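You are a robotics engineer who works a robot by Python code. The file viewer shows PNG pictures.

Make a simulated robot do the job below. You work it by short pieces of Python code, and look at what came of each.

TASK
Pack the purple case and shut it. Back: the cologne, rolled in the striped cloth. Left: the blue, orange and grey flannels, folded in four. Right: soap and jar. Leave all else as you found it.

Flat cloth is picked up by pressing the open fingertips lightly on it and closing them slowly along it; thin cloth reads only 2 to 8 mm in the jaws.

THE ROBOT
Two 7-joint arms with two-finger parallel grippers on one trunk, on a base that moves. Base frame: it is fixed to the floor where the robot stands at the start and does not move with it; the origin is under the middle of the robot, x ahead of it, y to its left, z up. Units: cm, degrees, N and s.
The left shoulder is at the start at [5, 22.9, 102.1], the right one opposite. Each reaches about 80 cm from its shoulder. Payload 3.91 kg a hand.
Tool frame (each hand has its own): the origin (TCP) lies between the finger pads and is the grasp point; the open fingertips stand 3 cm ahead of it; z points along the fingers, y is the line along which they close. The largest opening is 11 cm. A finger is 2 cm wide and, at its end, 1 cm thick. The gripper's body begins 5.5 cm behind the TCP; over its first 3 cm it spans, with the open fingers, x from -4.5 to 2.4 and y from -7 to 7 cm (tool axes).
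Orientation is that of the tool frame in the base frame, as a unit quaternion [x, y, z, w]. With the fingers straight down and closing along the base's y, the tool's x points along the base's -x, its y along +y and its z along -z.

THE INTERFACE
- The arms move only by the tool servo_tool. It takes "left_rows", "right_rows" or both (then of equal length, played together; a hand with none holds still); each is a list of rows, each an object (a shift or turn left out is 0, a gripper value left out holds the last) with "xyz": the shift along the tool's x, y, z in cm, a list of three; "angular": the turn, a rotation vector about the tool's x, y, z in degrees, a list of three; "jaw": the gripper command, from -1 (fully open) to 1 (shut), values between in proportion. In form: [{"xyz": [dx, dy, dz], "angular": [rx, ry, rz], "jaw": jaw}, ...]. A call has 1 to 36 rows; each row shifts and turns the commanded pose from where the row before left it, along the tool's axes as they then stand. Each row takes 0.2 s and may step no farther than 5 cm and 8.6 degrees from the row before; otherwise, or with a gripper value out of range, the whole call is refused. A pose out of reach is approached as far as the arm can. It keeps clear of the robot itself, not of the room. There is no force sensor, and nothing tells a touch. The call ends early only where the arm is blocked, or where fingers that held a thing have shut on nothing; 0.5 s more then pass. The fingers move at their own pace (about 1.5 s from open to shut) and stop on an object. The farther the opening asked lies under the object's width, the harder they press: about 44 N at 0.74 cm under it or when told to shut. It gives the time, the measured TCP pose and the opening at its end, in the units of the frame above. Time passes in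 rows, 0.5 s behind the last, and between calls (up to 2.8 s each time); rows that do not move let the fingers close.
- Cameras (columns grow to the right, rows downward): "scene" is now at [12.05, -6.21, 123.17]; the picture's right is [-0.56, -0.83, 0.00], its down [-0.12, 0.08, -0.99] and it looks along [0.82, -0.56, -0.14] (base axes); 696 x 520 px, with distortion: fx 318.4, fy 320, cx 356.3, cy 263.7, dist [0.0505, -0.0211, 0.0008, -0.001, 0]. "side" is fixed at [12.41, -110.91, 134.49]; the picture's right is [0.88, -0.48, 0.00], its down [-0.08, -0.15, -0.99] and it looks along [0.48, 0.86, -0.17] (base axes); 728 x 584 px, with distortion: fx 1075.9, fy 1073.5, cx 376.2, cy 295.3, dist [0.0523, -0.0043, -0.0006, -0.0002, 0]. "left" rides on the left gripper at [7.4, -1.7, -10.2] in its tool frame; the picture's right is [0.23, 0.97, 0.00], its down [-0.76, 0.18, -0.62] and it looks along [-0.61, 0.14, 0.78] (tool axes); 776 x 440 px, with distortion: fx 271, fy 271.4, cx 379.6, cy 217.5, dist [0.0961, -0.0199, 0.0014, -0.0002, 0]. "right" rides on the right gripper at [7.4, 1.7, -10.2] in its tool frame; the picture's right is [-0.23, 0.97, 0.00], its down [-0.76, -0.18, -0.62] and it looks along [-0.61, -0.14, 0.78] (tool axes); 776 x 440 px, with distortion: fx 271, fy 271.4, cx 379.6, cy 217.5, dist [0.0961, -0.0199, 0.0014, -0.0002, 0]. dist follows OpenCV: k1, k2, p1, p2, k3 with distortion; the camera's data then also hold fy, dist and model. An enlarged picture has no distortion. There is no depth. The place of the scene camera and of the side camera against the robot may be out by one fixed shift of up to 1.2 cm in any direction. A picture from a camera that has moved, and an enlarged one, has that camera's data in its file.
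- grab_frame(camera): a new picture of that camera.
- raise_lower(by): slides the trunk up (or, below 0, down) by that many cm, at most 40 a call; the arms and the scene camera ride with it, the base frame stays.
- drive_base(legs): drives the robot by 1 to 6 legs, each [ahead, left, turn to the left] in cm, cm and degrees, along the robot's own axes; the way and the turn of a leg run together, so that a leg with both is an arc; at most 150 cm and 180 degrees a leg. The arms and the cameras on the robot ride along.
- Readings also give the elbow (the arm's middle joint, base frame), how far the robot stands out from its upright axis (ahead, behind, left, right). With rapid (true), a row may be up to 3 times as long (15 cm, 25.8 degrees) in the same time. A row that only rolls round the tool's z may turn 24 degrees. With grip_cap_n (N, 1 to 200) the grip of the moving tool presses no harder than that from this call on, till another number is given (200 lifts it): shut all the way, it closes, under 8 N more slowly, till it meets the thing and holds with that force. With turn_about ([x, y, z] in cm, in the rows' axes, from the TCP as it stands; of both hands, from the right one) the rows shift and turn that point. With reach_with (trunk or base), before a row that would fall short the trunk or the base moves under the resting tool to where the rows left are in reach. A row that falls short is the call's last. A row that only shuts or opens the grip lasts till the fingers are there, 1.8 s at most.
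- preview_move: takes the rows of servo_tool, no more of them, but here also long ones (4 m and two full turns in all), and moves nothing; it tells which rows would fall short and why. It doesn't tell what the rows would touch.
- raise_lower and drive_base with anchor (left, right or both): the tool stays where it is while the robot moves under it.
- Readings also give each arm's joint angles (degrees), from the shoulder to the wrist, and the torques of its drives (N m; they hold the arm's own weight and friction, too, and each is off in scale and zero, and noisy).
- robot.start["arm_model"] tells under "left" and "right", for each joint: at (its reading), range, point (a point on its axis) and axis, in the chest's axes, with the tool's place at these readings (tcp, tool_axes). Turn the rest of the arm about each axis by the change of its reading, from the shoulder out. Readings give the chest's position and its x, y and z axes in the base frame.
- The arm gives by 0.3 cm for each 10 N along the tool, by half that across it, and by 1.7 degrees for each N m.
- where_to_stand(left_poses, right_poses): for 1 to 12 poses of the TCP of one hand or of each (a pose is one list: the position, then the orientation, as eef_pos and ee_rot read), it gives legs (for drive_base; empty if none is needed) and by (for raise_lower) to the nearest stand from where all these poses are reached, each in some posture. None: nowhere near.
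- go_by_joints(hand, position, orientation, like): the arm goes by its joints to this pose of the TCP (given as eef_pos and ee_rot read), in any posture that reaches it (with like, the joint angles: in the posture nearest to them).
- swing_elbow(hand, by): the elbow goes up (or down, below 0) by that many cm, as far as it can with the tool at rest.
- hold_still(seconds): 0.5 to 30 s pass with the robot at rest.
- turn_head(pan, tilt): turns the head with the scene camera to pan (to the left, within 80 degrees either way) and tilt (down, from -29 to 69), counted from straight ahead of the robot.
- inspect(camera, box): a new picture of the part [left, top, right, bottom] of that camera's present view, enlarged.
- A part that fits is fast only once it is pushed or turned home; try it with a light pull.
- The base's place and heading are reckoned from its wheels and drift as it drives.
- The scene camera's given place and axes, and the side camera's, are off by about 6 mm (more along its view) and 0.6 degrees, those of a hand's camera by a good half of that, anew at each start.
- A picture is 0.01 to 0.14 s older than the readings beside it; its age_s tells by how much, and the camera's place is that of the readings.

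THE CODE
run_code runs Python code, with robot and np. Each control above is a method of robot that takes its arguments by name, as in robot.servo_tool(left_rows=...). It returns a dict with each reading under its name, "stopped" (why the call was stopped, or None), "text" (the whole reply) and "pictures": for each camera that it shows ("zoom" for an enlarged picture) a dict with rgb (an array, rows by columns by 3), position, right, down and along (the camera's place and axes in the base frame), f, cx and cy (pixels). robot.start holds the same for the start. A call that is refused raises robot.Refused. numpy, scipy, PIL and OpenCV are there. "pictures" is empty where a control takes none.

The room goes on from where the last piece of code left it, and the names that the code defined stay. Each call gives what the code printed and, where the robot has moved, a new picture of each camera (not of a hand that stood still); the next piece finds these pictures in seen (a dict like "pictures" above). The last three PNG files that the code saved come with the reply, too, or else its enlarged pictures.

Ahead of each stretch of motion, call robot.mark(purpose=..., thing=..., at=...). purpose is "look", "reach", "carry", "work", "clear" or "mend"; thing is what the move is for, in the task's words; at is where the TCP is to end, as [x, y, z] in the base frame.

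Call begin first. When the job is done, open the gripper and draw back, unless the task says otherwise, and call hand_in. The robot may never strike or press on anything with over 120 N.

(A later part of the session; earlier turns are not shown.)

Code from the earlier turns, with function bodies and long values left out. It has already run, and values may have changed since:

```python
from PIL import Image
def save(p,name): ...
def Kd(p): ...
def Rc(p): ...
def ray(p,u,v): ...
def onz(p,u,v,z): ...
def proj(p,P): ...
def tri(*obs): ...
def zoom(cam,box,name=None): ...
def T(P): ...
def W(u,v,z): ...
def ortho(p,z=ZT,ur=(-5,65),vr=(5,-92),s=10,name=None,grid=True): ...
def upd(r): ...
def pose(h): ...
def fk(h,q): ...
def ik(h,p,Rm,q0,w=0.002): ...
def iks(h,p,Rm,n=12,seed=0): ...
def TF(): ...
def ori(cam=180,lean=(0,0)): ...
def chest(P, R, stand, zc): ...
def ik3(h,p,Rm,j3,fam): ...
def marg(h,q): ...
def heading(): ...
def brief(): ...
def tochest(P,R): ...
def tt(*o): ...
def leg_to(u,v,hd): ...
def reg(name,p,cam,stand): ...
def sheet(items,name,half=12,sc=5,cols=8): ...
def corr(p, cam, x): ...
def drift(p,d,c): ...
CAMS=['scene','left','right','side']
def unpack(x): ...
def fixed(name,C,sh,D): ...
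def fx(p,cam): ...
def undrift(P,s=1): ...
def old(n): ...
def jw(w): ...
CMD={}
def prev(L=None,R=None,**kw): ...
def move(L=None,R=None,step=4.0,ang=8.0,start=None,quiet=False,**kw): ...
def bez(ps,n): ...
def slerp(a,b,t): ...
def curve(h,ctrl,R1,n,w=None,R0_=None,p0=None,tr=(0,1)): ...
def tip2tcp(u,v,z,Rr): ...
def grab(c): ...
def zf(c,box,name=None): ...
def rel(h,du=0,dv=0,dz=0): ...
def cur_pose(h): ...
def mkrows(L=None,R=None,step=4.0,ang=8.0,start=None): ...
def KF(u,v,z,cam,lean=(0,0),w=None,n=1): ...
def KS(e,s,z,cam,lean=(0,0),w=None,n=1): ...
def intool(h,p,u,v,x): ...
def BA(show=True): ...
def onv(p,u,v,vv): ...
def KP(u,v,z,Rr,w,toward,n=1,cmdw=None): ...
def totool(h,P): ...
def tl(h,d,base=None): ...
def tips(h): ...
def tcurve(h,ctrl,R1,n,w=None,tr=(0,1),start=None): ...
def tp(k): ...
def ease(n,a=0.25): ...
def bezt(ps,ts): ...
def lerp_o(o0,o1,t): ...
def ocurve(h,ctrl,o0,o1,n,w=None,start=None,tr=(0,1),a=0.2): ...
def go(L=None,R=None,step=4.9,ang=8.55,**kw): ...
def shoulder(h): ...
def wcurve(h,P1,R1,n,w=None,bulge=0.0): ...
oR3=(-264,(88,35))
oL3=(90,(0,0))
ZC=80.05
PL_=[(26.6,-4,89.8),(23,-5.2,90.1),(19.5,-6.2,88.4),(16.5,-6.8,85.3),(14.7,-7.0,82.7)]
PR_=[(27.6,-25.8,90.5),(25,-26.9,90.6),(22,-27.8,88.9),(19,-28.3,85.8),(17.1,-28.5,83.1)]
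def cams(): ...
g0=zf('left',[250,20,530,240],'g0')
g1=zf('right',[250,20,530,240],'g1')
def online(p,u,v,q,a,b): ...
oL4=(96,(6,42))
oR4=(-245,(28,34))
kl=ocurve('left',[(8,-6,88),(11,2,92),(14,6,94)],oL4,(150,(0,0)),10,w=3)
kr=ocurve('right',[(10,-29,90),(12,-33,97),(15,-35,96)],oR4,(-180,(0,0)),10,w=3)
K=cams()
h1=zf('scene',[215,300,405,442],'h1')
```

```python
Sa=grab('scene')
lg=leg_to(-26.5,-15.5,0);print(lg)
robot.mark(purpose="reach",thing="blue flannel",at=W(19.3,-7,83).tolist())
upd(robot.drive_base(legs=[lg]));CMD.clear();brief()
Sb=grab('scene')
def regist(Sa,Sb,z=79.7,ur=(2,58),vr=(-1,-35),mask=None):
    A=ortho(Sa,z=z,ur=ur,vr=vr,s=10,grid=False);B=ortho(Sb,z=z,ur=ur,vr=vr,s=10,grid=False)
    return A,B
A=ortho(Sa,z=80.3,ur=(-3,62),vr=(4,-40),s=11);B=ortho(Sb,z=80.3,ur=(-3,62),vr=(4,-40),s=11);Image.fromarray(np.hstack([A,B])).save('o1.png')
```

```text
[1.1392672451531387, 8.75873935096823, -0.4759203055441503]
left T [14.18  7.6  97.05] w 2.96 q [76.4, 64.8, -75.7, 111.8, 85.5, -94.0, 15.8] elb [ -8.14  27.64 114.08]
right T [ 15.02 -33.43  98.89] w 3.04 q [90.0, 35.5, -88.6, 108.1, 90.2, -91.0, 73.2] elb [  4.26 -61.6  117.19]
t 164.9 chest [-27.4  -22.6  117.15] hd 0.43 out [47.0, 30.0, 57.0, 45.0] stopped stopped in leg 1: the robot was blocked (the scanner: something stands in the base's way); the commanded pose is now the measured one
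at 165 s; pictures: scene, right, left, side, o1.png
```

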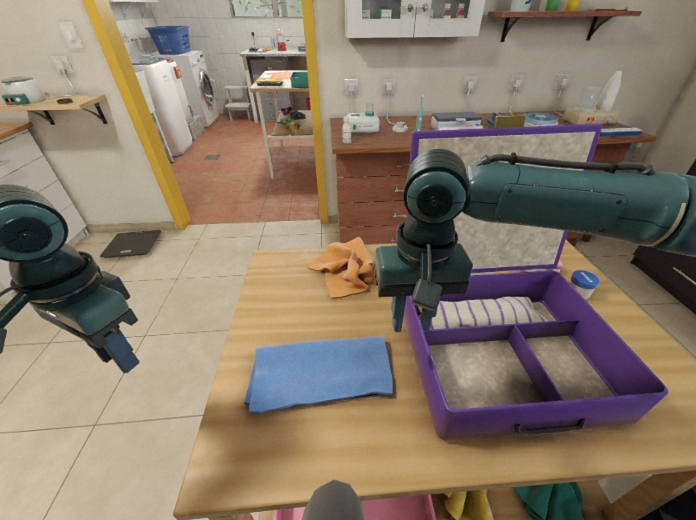

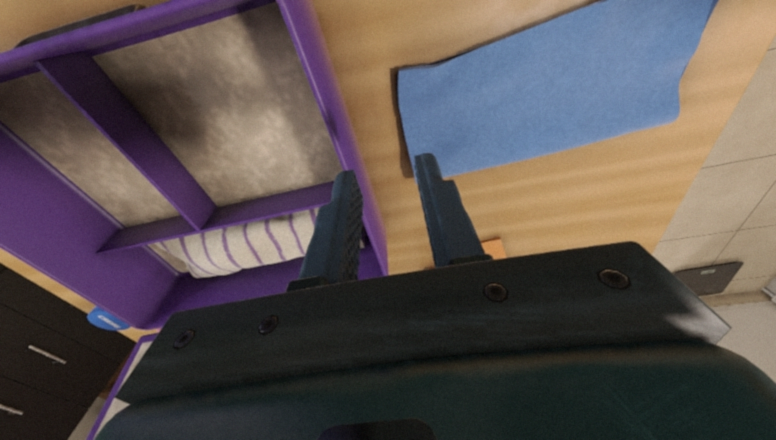

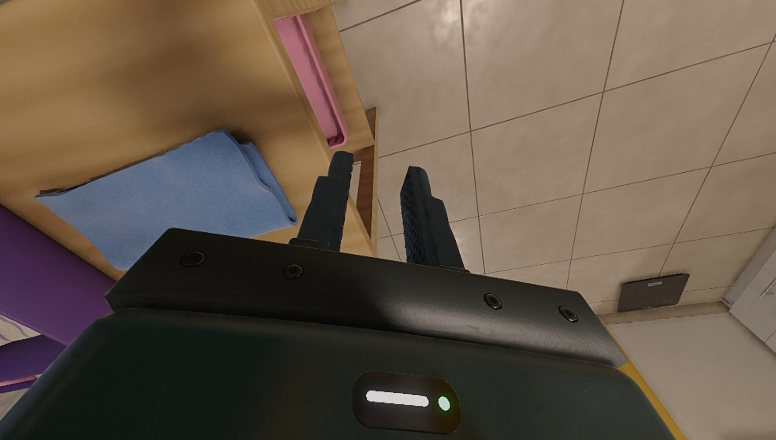

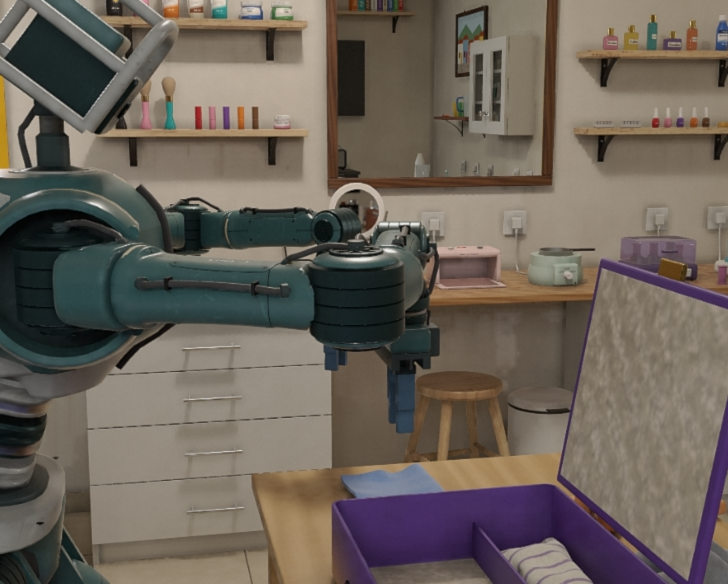

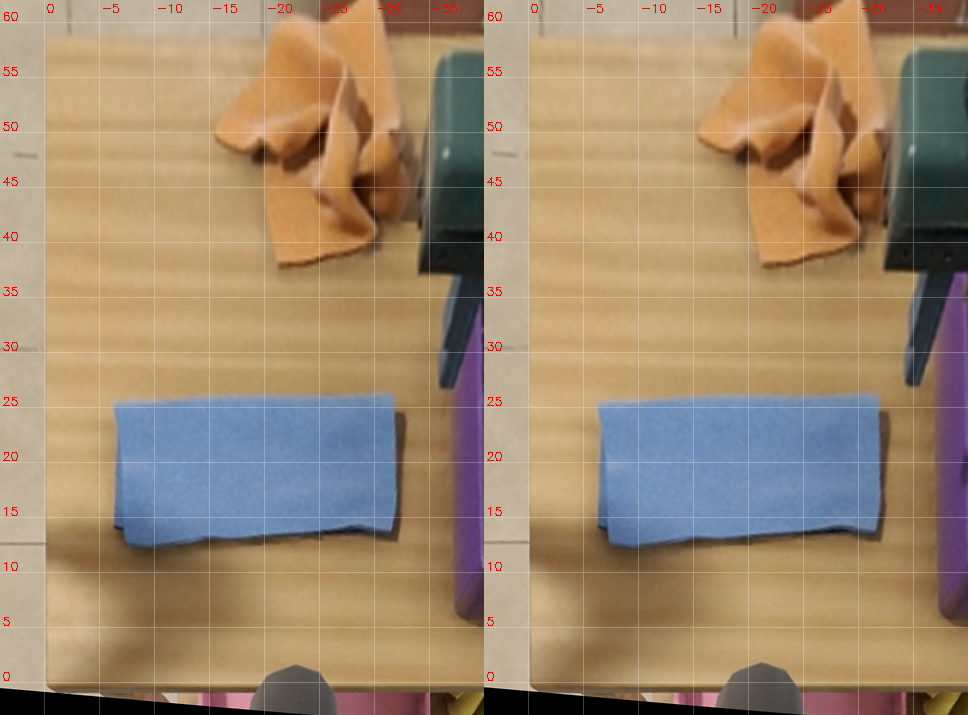

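```python
Rp=ori(180,(-90,8))
for hd in(10,15,20):
    print(hd,[np.round(ik3('right',*chest(tip2tcp(19.3,-7,80.2,Rp),Rp,(-27.4,-22.6,hd),117.15),j3,'B')) for j3 in(-110,-90)],[np.round(ik3('right',*chest(tip2tcp(15,-55,106,Rp),Rp,(-27.4,-22.6,hd),117.15),j3,'B')) for j3 in(-90,)])
upd(robot.drive_base(legs=[[0,0,15]]));CMD.clear();brief()
upd(robot.turn_head(pan=-22,tilt=40))
Sb=grab('scene')
A=ortho(Sa,z=80.3,ur=(-3,62),vr=(4,-40),s=11);B=ortho(Sb,z=80.3,ur=(-3,62),vr=(4,-40),s=11);Image.fromarray(np.hstack([A,B])).save('o1.png')
```

```text
10 [array([  81.,  -13., -110.,   48.,   93.,  -78.,   73.]), array([ 71., -12., -90.,  48.,  71., -88.,  71.])] [array([ 109.,   78.,  -90.,  115.,   96., -111.,   47.])]
15 [array([  82.,   -5., -110.,   57.,   92.,  -77.,   78.]), array([ 71.,  -3., -90.,  57.,  72., -89.,  77.])] [array([ 111.,   86.,  -90.,  119.,   96., -113.,   47.])]
20 [array([  83.,    3., -110.,   65.,   91.,  -77.,   83.]), array([ 71.,   5., -90.,  65.,  73., -89.,  82.])] [array([ 113.,   95.,  -90.,  122.,   95., -116.,   47.])]
left T [ 4.86 17.37 97.04] w 2.96 q [76.4, 64.8, -75.7, 111.8, 85.5, -93.9, 15.7] elb [-21.9   30.93 114.1 ]
right T [ 16.39 -22.03  98.89] w 3.04 q [90.0, 35.5, -88.7, 108.1, 90.2, -91.0, 73.2] elb [ 13.36 -51.96 117.24]
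t 166.3 chest [-27.39 -22.62 117.15] hd 15.54 out [47.0, 30.0, 57.0, 45.0] stopped None
at 167 s; pictures: scene, right, left, side, o1.png
```

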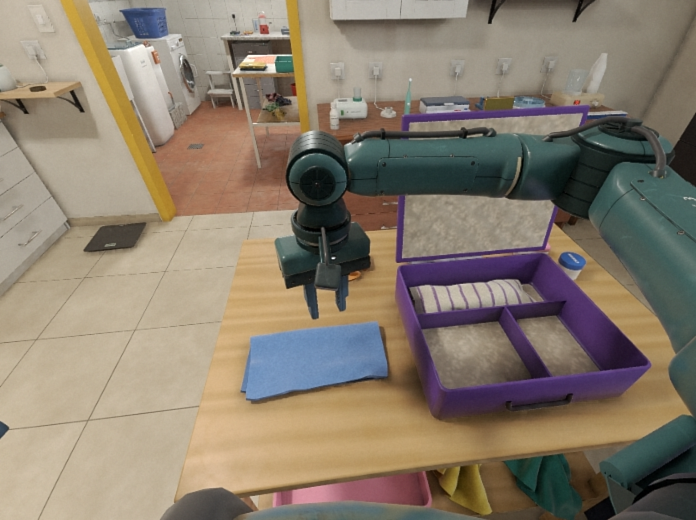

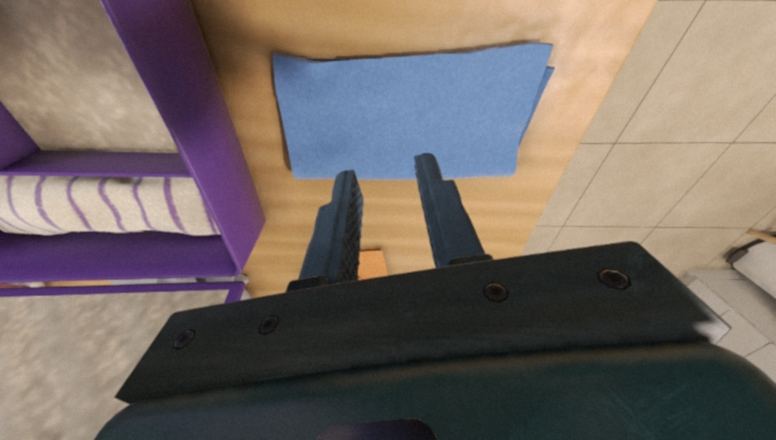

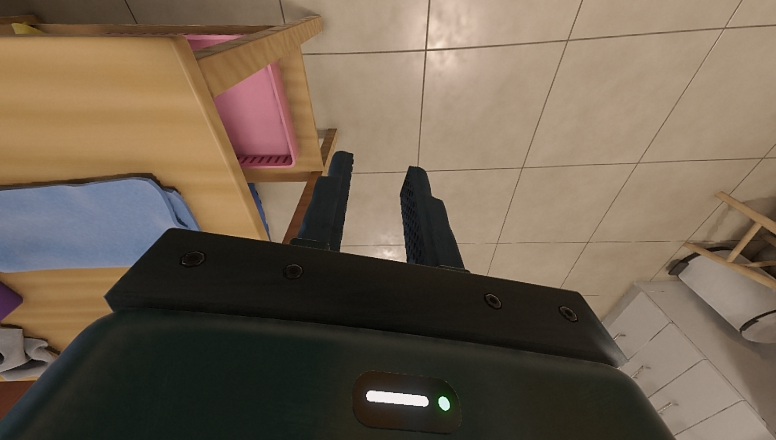

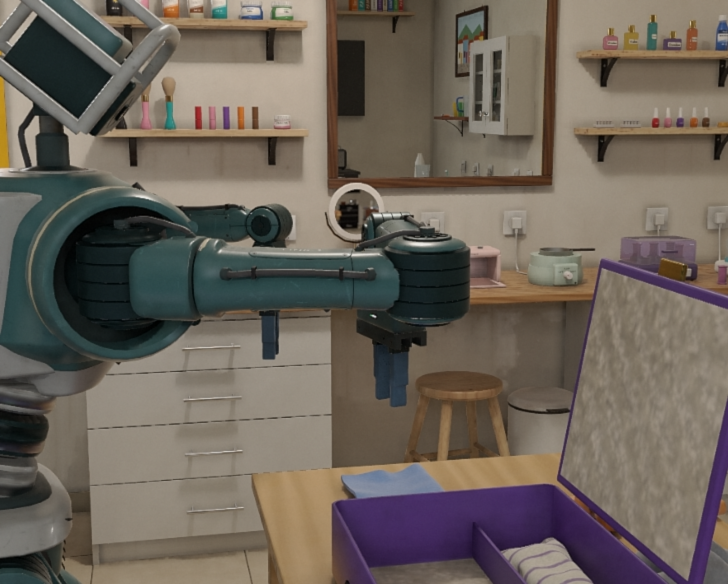

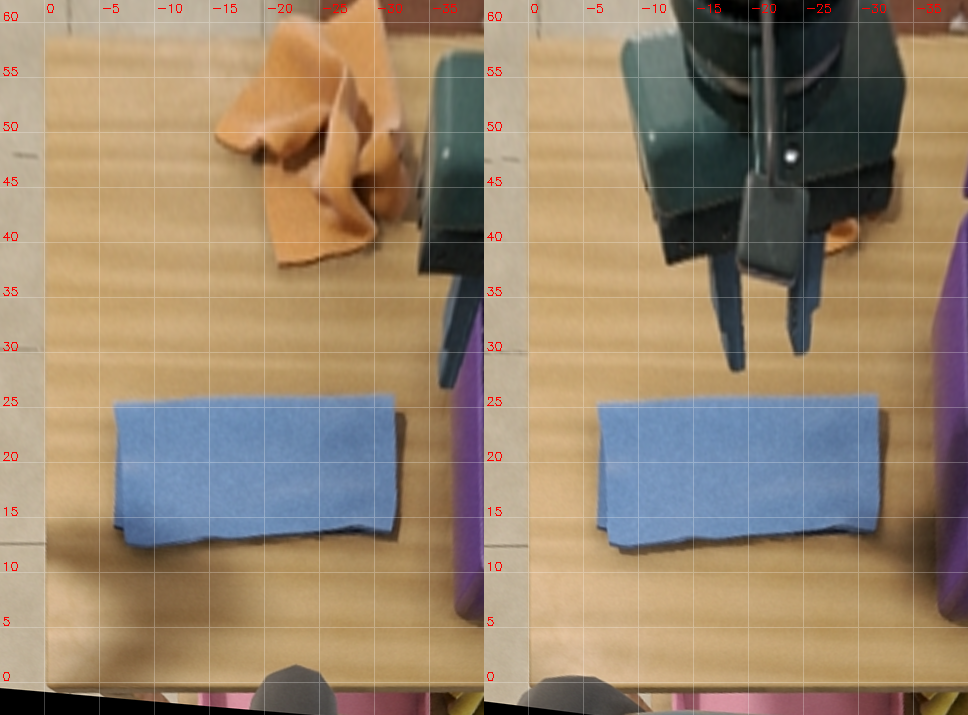

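```python
oP=(181,(-89,9));Rp=ori(*oP)
k0=KP(19.2,-5.5,82.0,Rp,4.0,(0,1,0))
kr=tcurve('right',[(18.5,-10,93),T(tp(k0))],Rp,8,w=4.0)
kr+=[KP(19.2,-5.5,80.7,Rp,4.0,(0,1,0),n=1),KP(19.2,-5.5,79.75,Rp,4.0,(0,1,0),n=2)]
robot.mark(purpose="reach",thing="blue flannel",at=kr[-1][0].tolist())
r=go(R=kr)
g1=zf('right',[270,60,510,240],'g1')
```

```text
right 11 rows T [19.24 -7.   83.18] err [0.01 0.   0.15] 0.1 w 4.06 q [76.3, -2.6, -98.8, 58.3, 80.4, -84.9, 77.8]
at 170 s; pictures: scene, right, side, g1.png
```

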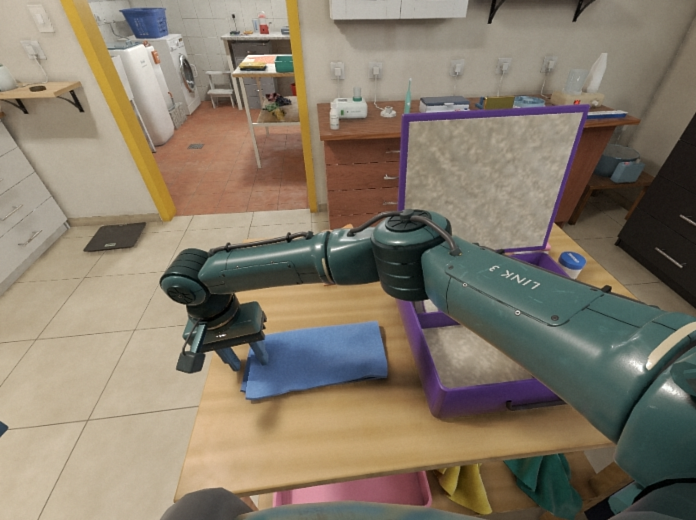

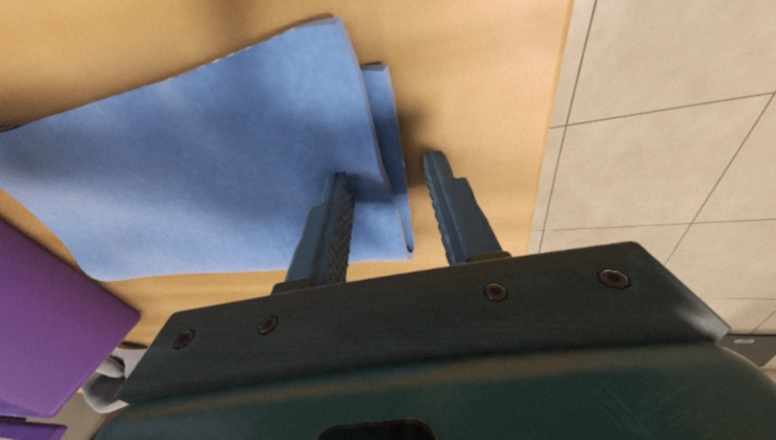

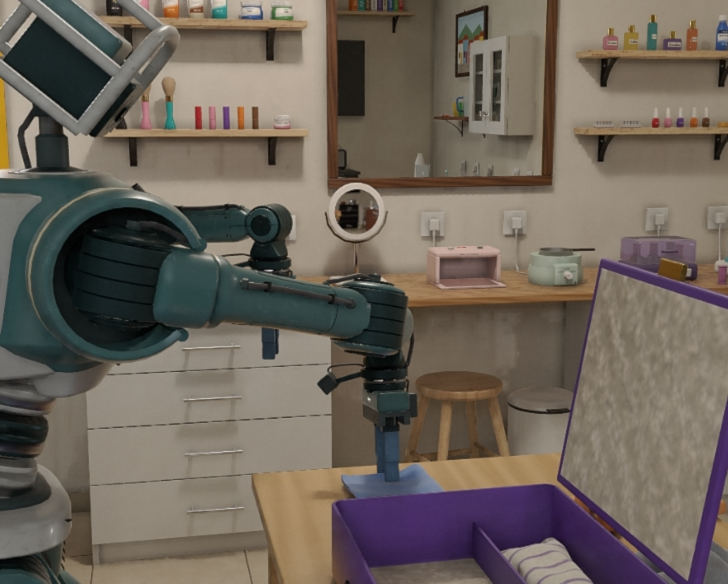

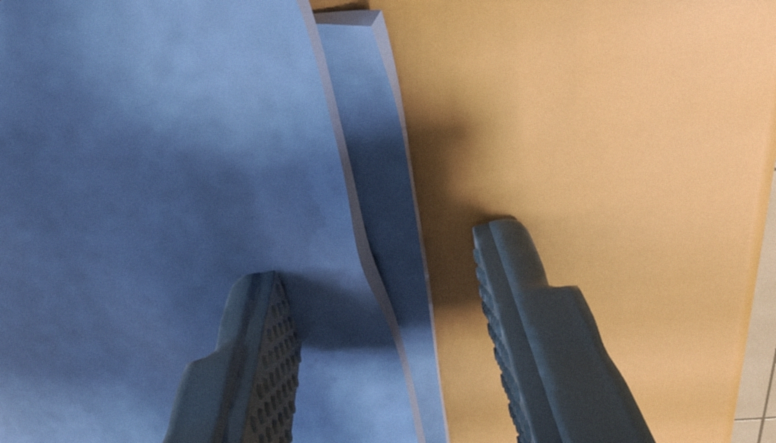

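```python
kr=[KP(19.2,-5.5,79.6,Rp,4.0,(0,1,0),n=1),KP(19.2,-9.0,79.7,Rp,0.0,(0,1,0),n=8),(None,None,0,2)]
r=go(R=kr,grip_cap_n=35)
g1=zf('right',[270,60,510,240],'g1')
```

```text
right 11 rows T [19.14 -8.27 83.2 ] err [-0.05  0.26  0.54] 0.2 w 0.57 q [76.3, 0.3, -98.7, 62.5, 79.8, -84.8, 79.0]
at 172 s; pictures: scene, right, side, g1.png
```

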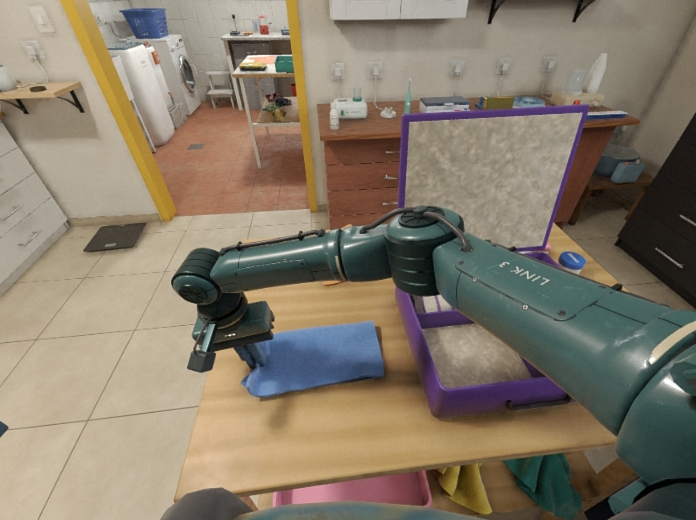

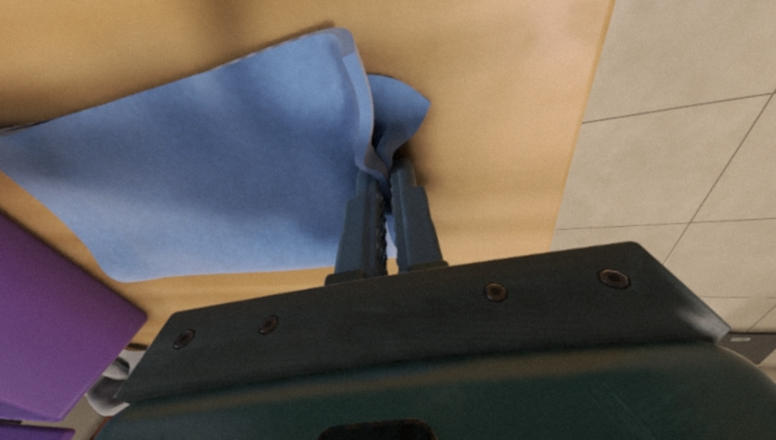

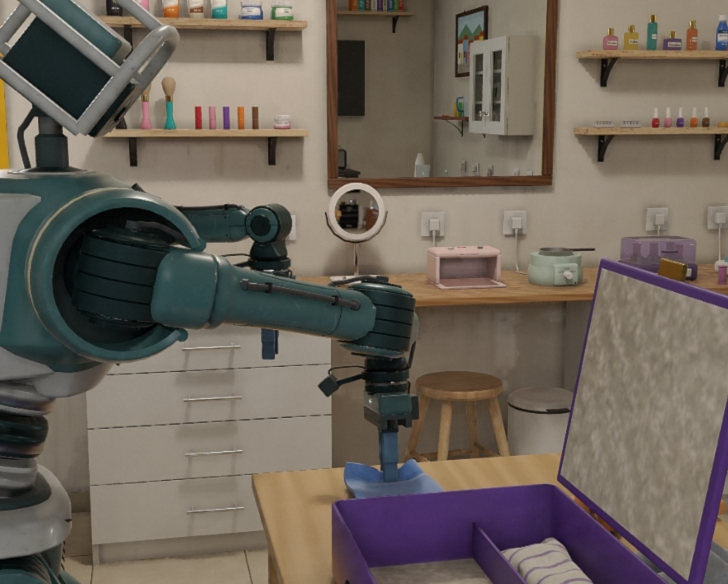

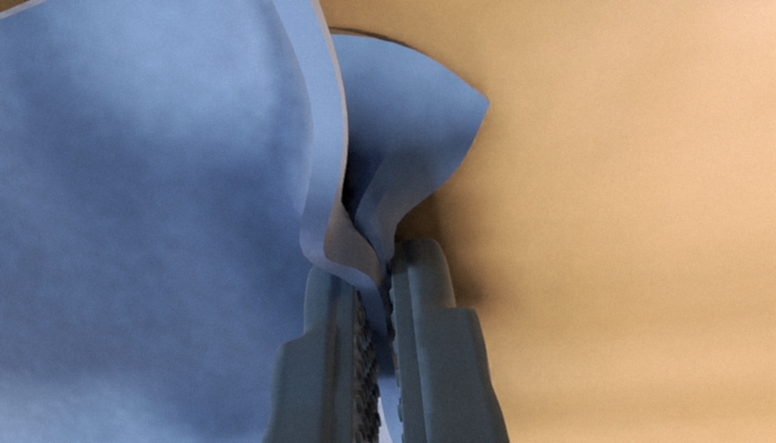

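```python
oC=(181,(45,14))
kr=ocurve('right',[(19.2,-11,92),(19,-20,108),(17,-28,116),(15.2,-44,116),(14.9,-50,113.5)],oP,oC,22)
robot.mark(purpose="carry",thing="blue flannel",at=kr[-1][0].tolist())
r=go(R=kr)
h1=zf('scene',[350,150,650,400],'h1');h2=zf('side',[250,220,680,565],'h2')
```

```text
right 22 rows T [ 14.35 -50.52 116.41] err [-0.03 -0.01 -0.  ] 0.4 w 0.47 q [108.6, 88.3, -71.6, 118.9, 108.8, -107.9, 50.6]
at 178 s; pictures: scene, right, side, h1.png, h2.png
```

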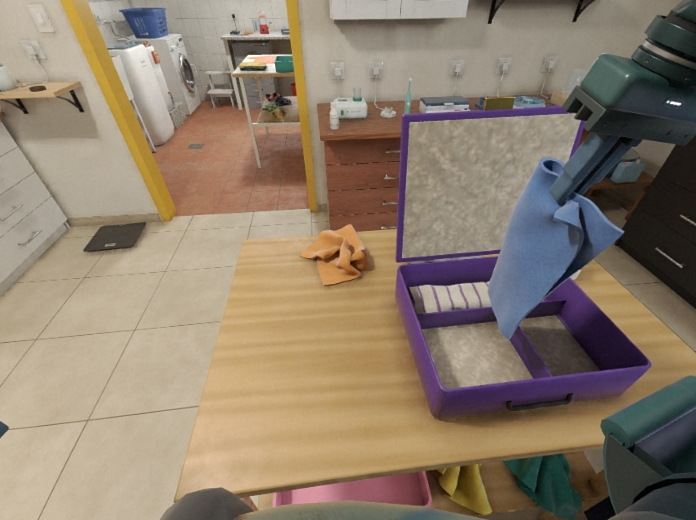

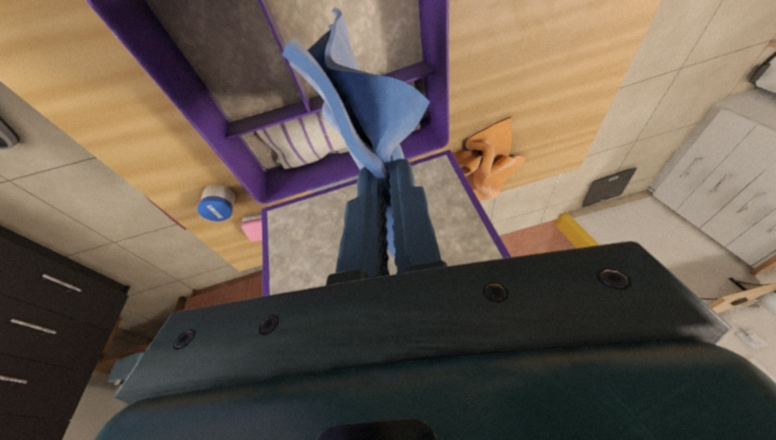

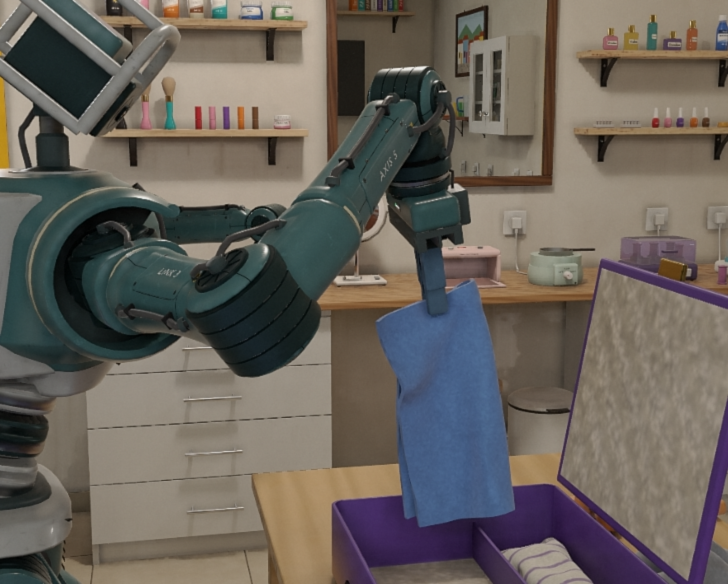

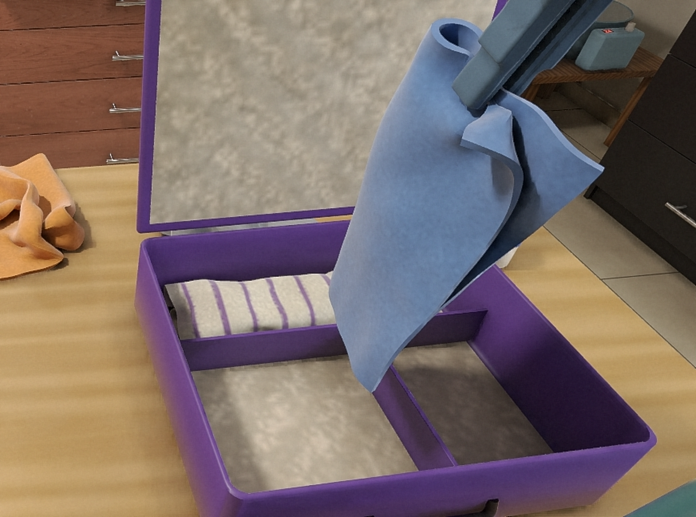

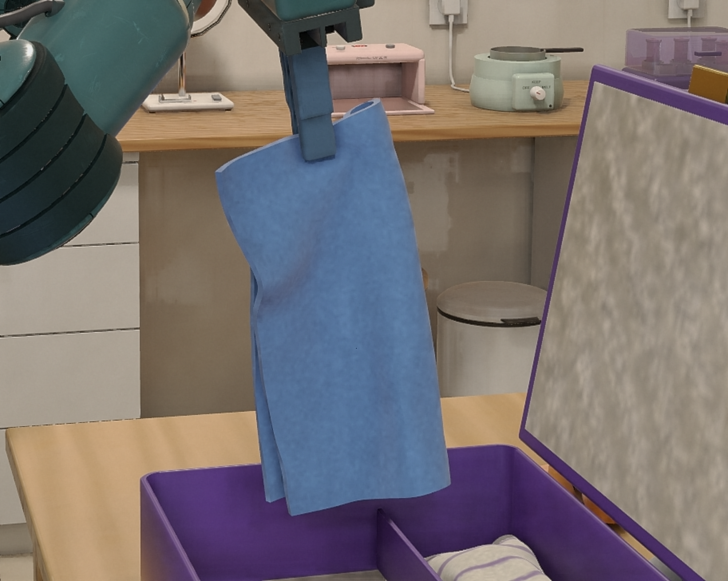

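```python
h1=zf('scene',[440,240,600,360],'h1');h2=zf('side',[370,440,540,576],'h2')
```

```text
at 179 s; pictures: h1.png, h2.png
```

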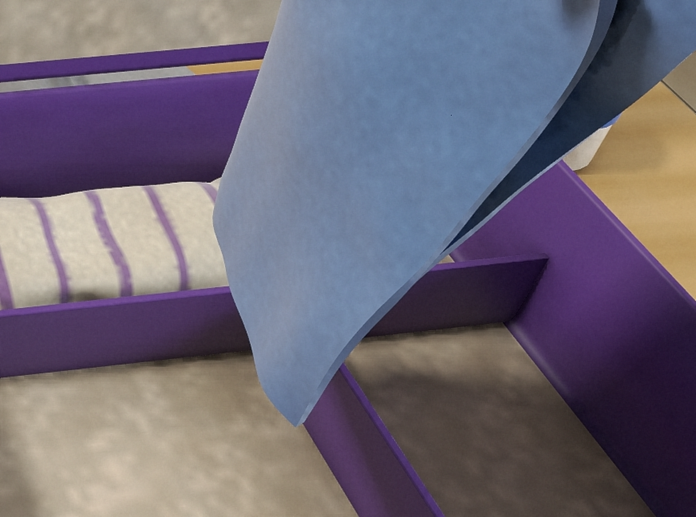

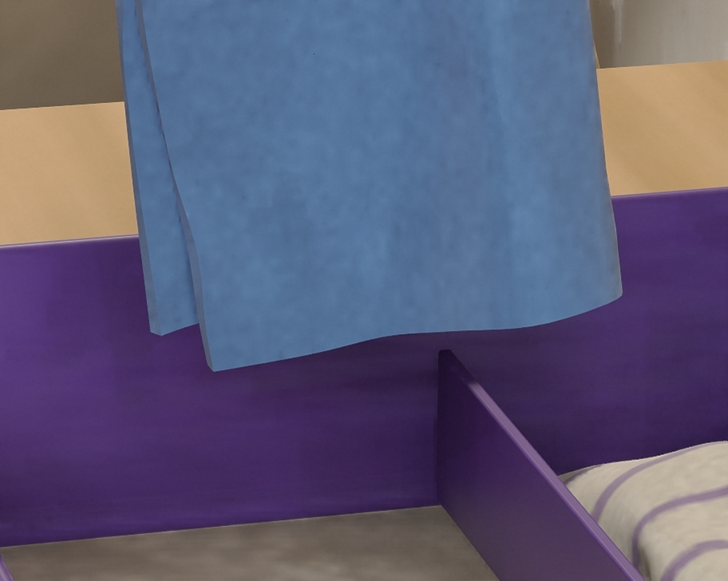

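```python
print('nearL',tt((h1,297,426),(h2,156,334)),'alt',tt((h1,297,426),(h2,213,371)))
print('far',tt((h1,214,222),(h2,621,294)))
print('nearR',onv(h2,213,371,-51),onv(h2,213,371,-50),T(tips('right')))
print('div',tt((h1,546,257),(h2,446,351)),onv(h2,446,351,-37.2), T(onz(h1,546,257,84.75)))
```

```text
nearL (array([ 11.7 , -49.33,  90.84]), array([0.09, 0.09])) alt (array([ 12.73, -50.06,  89.87]), array([0.23, 0.23]))
far (array([ 22.72, -50.9 ,  91.08]), array([0.72, 0.72]))
nearR [ 12.68 -51.    90.4 ] [ 12.93 -50.    89.98] [ 14.9 -50.  113.5]
div (array([ 15.82, -59.96,  94.17]), array([0.07, 0.07])) [ 22.97 -37.2   84.65] [ 23.57 -69.16  84.75]
at 179 s; pictures: none, as the robot has not moved
```

```python
oD=(181,(91,13))
kr=ocurve('right',[(14.8,-53,110),(14.8,-54.2,107),(14.8,-54.2,104.3)],oC,oD,8)
kr+=[KF(14.8,v,z,*oD,n=2) for v,z in [(-53.0,102.5),(-50.5,100.3),(-47.5,97.8),(-44.5,95.2),(-42,92.8),(-40.3,91.2)]]
robot.mark(purpose="work",thing="blue flannel",at=kr[-1][0].tolist())
r=go(R=kr)
h1=zf('scene',[400,270,600,420],'h1');g1=zf('right',[150,0,550,240],'g1')
```

```text
right 20 rows T [ 14.77 -40.9   94.09] err [-0.04  0.08 -0.03] 0.3 w 0.47 q [86.0, 79.6, -95.3, 125.3, 90.4, -71.7, 59.1]
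at 184 s; pictures: scene, right, side, h1.png, g1.png
```

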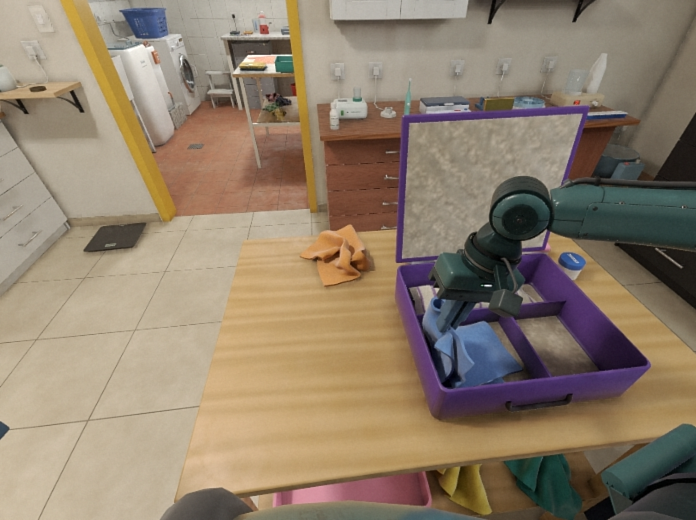

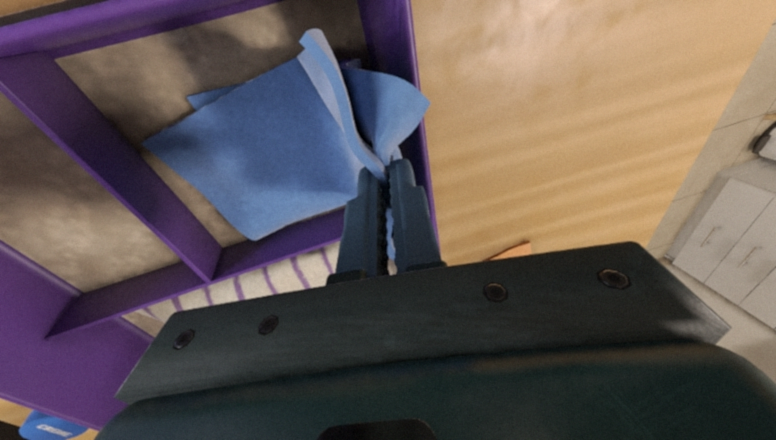

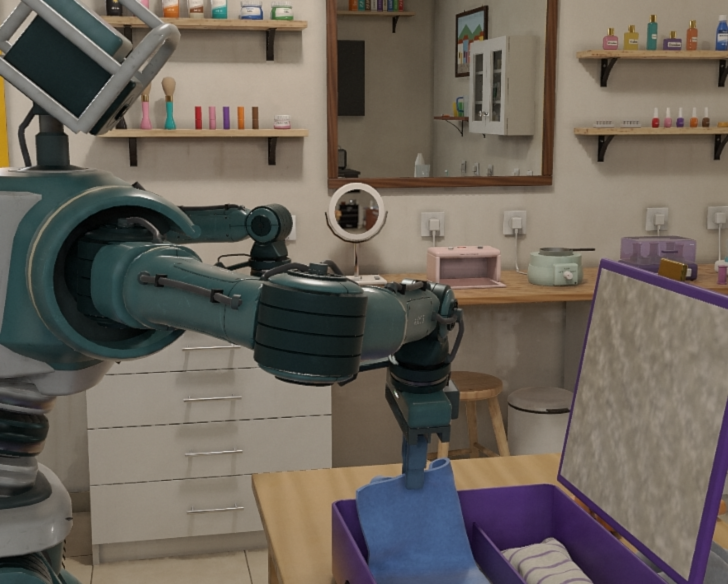

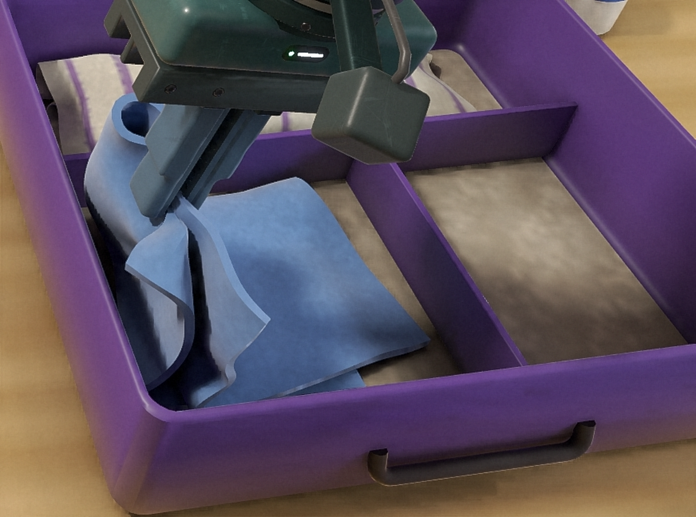

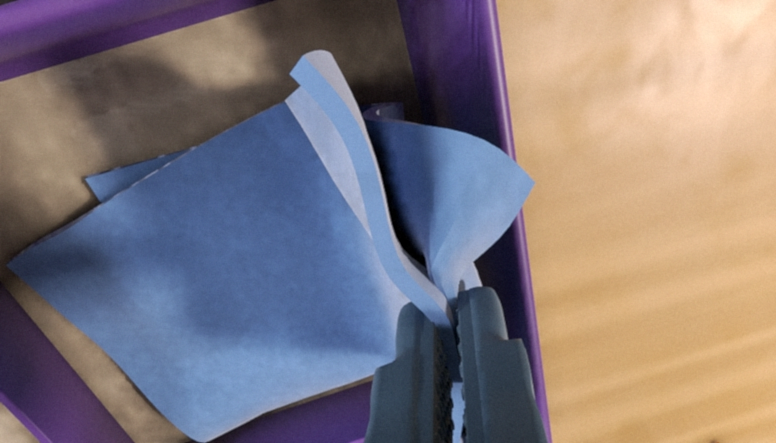

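```python
print('top corner',tt((g1,8,265),(h1,429,341)),'bottom corner',T(onz(g1,85,178,80.8)),'far corner',tt((g1,205,441),(h1,301,179)))
print('held corners',tt((g1,534,182),(h1,126,265)),tt((g1,291,73),(h1,266,318)),'bulge',tt((g1,390,104),(h1,150,388)))
print('edge',[T(onz(g1,u,v,81.3)) for u,v in [(195,147),(280,100),(100,360),(370,378)]])
```

```text
top corner (array([ 12.09, -55.56,  81.11]), array([0.15, 0.15])) bottom corner [ 10.01 -51.46  80.8 ] far corner (array([ 21.74, -52.39,  82.65]), array([0.02, 0.02]))
held corners (array([ 11.49, -37.75,  91.21]), array([0.08, 0.08])) (array([  7.97, -42.49,  91.8 ]), array([0.05, 0.05])) bulge (array([ 10.16, -39.85,  82.96]), array([0.07, 0.07]))
edge [array([  9.95, -47.13,  81.3 ]), array([  9.25, -43.59,  81.3 ]), array([ 16.83, -54.95,  81.3 ]), array([ 21.92, -44.02,  81.3 ])]
at 184 s; pictures: none, as the robot has not moved
```

```python
kr=[KF(14.6,v,z,*oD,n=2) for v,z in [(-38,90.6),(-35.8,90.4),(-34,90.4)]]
robot.mark(purpose="work",thing="blue flannel",at=kr[-1][0].tolist())
r=go(R=kr)
h1=zf('scene',[380,270,580,420],'h1');g1=zf('right',[100,0,500,240],'g1')
```

```text
right 6 rows T [ 14.59 -34.66  93.35] err [-0.02  0.01  0.03] 0.0 w 0.47 q [84.2, 68.0, -94.6, 124.6, 87.0, -70.8, 70.6]
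at 187 s; pictures: scene, right, side, h1.png, g1.png
```

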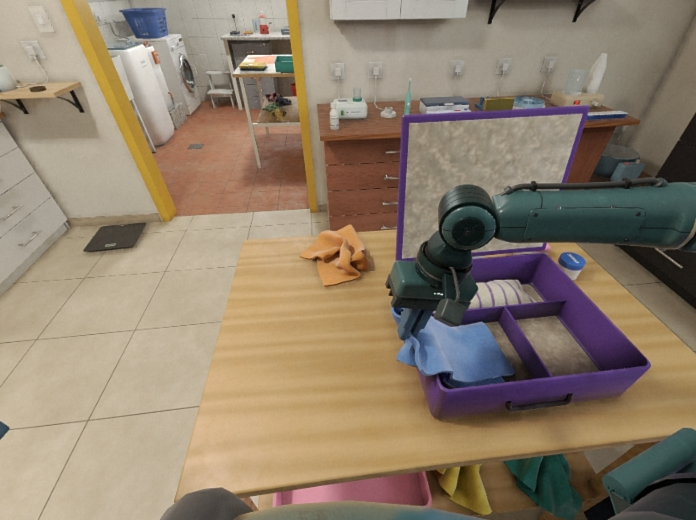

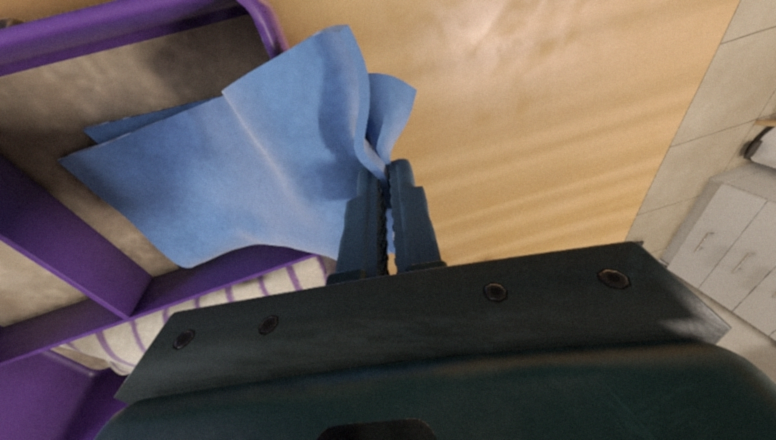

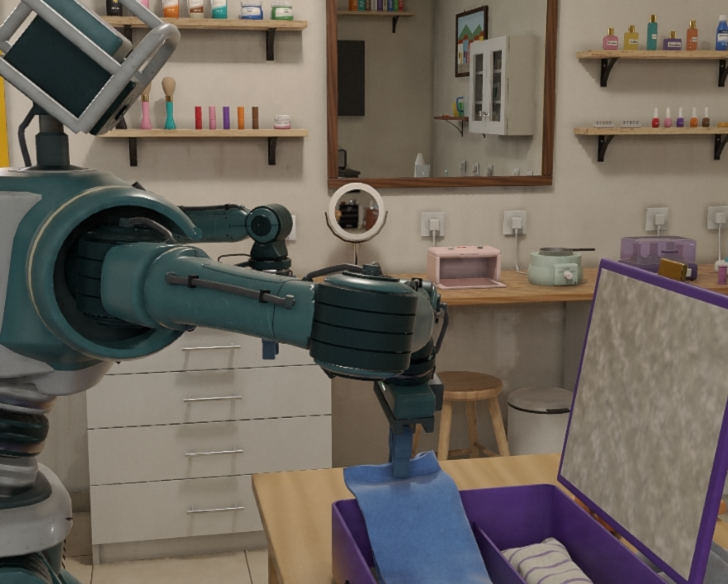

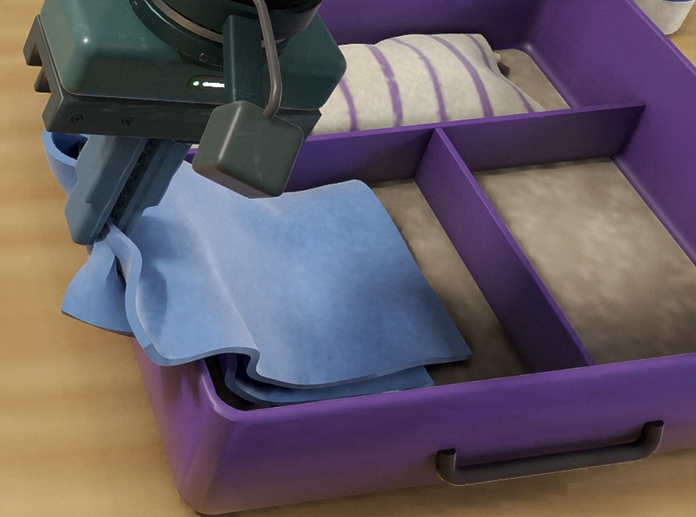

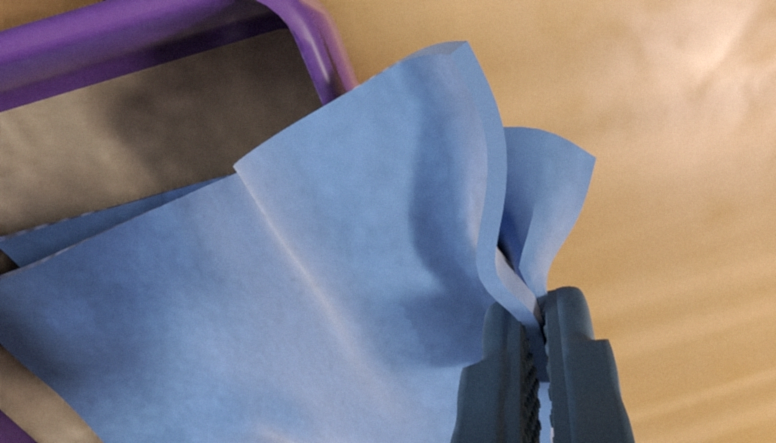

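```python
K=cams()
print('top',tt((K['right'],58,159),(h1,470,356)),'bottom',tt((K['right'],84,128),(h1,434,383)),T(onz(K['right'],84,128,80.8)),'far',tt((K['right'],188,268),(h1,359,180)))
```

```text
top (array([ 11.19, -53.39,  81.69]), array([0.13, 0.13])) bottom (array([  9.93, -50.84,  81.7 ]), array([0.04, 0.04])) [ 10.06 -51.51  80.8 ] far (array([ 21.22, -51.39,  83.33]), array([0., 0.]))
at 187 s; pictures: none, as the robot has not moved
```

```python
oE=(183,(93,38));kr=[]
for i,(u,v,z) in enumerate([(14.7,-36.2,91.3),(14.9,-39.5,91.8),(15.2,-43,91.1),(15.5,-46.5,89.2),(15.7,-49,86.5),(15.8,-50.3,84.2)]):
    Rr=lerp_o(oD,oE,(i+1)/6);kr.append((tip2tcp(u,v,z,Rr),Rr,None,2))
robot.mark(purpose="work",thing="blue flannel",at=kr[-1][0].tolist())
r=go(R=kr)
h1=zf('scene',[400,280,580,415],'h1');g1=zf('right',[220,0,620,240],'g1')
```

```text
right 12 rows T [ 15.84 -52.17  86.57] err [-0.05 -0.02  0.01] 0.4 w 0.47 q [70.9, 92.7, -101.3, 101.4, 129.2, -53.2, -2.8]
at 190 s; pictures: scene, right, side, h1.png, g1.png
```

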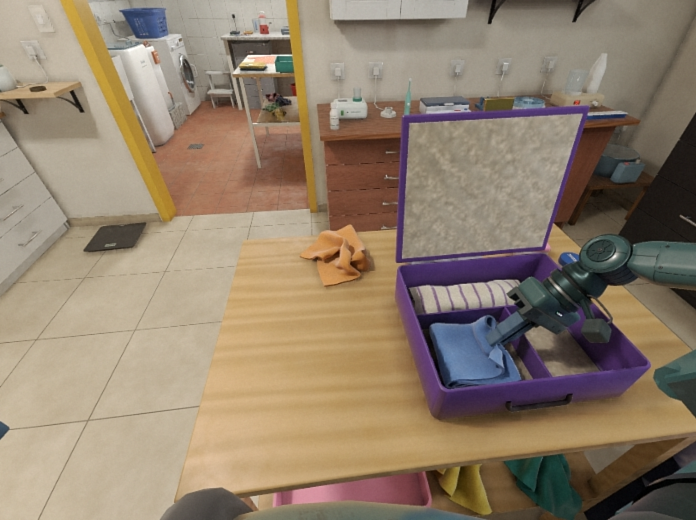

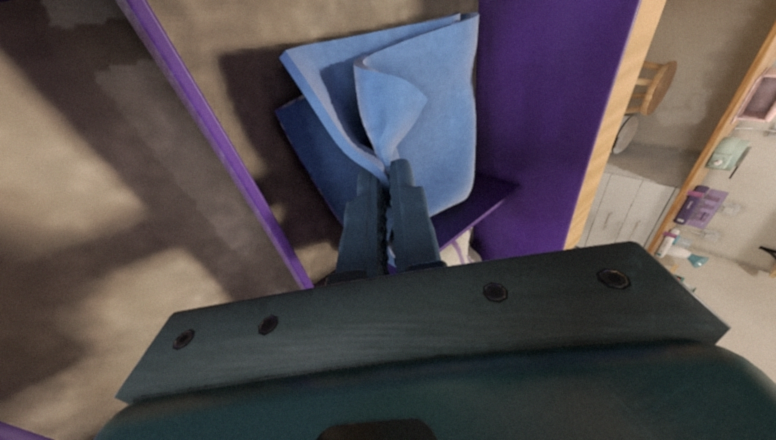

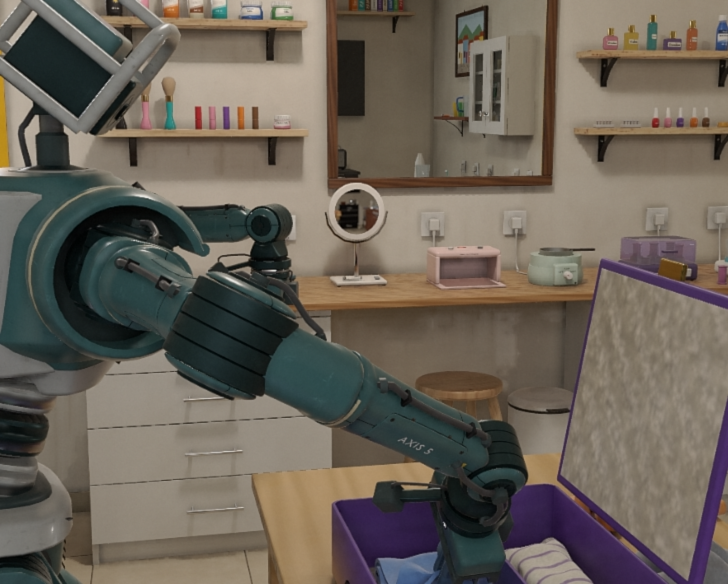

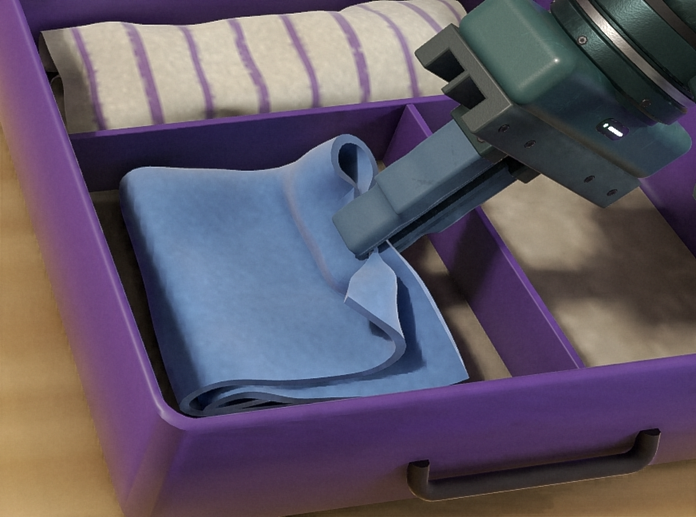

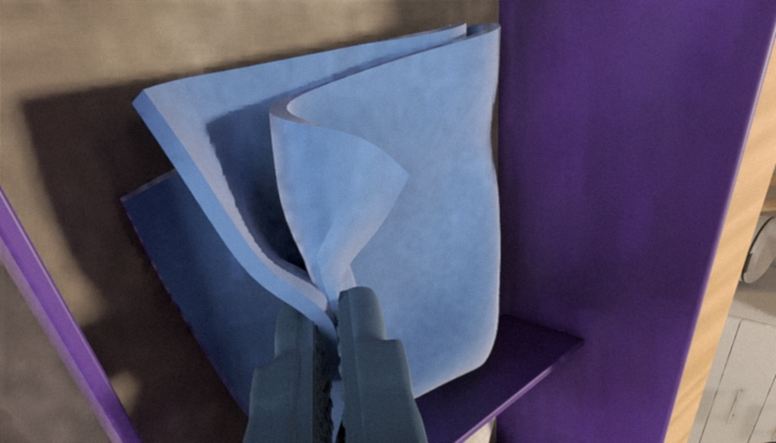

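```python
print('third',tt((g1,137,100),(h1,468,380)),'top',tt((g1,408,176),(h1,345,299)),'curl',tt((g1,274,110),(h1,402,345)),'second',T(onz(g1,122,199,81.3)),'spine',tt((g1,499,27),(h1,182,402)))
kr=[KF(15.9,-50.3,83.6,*oE,n=2),KF(15.9,-50.3,83.7,*oE,w=1.6,n=3),(None,None,None,1)]
r=go(R=kr)
h1=zf('scene',[400,280,580,415],'h1');g1=zf('right',[220,0,620,240],'g1')
```

```text
third (array([  9.45, -53.22,  82.54]), array([0.04, 0.04])) top (array([ 12.35, -48.21,  85.14]), array([0.07, 0.07])) curl (array([ 10.51, -50.54,  83.66]), array([0.3, 0.3])) second [ 11.36 -54.01  81.3 ] spine (array([ 10.23, -40.74,  81.95]), array([0.01, 0.01]))
right 6 rows T [ 15.97 -52.18  86.09] err [-0.02 -0.03  0.03] 0.4 w 1.59 q [70.4, 92.1, -101.6, 100.6, 129.7, -52.5, -3.6]
at 192 s; pictures: scene, right, side, h1.png, g1.png
```

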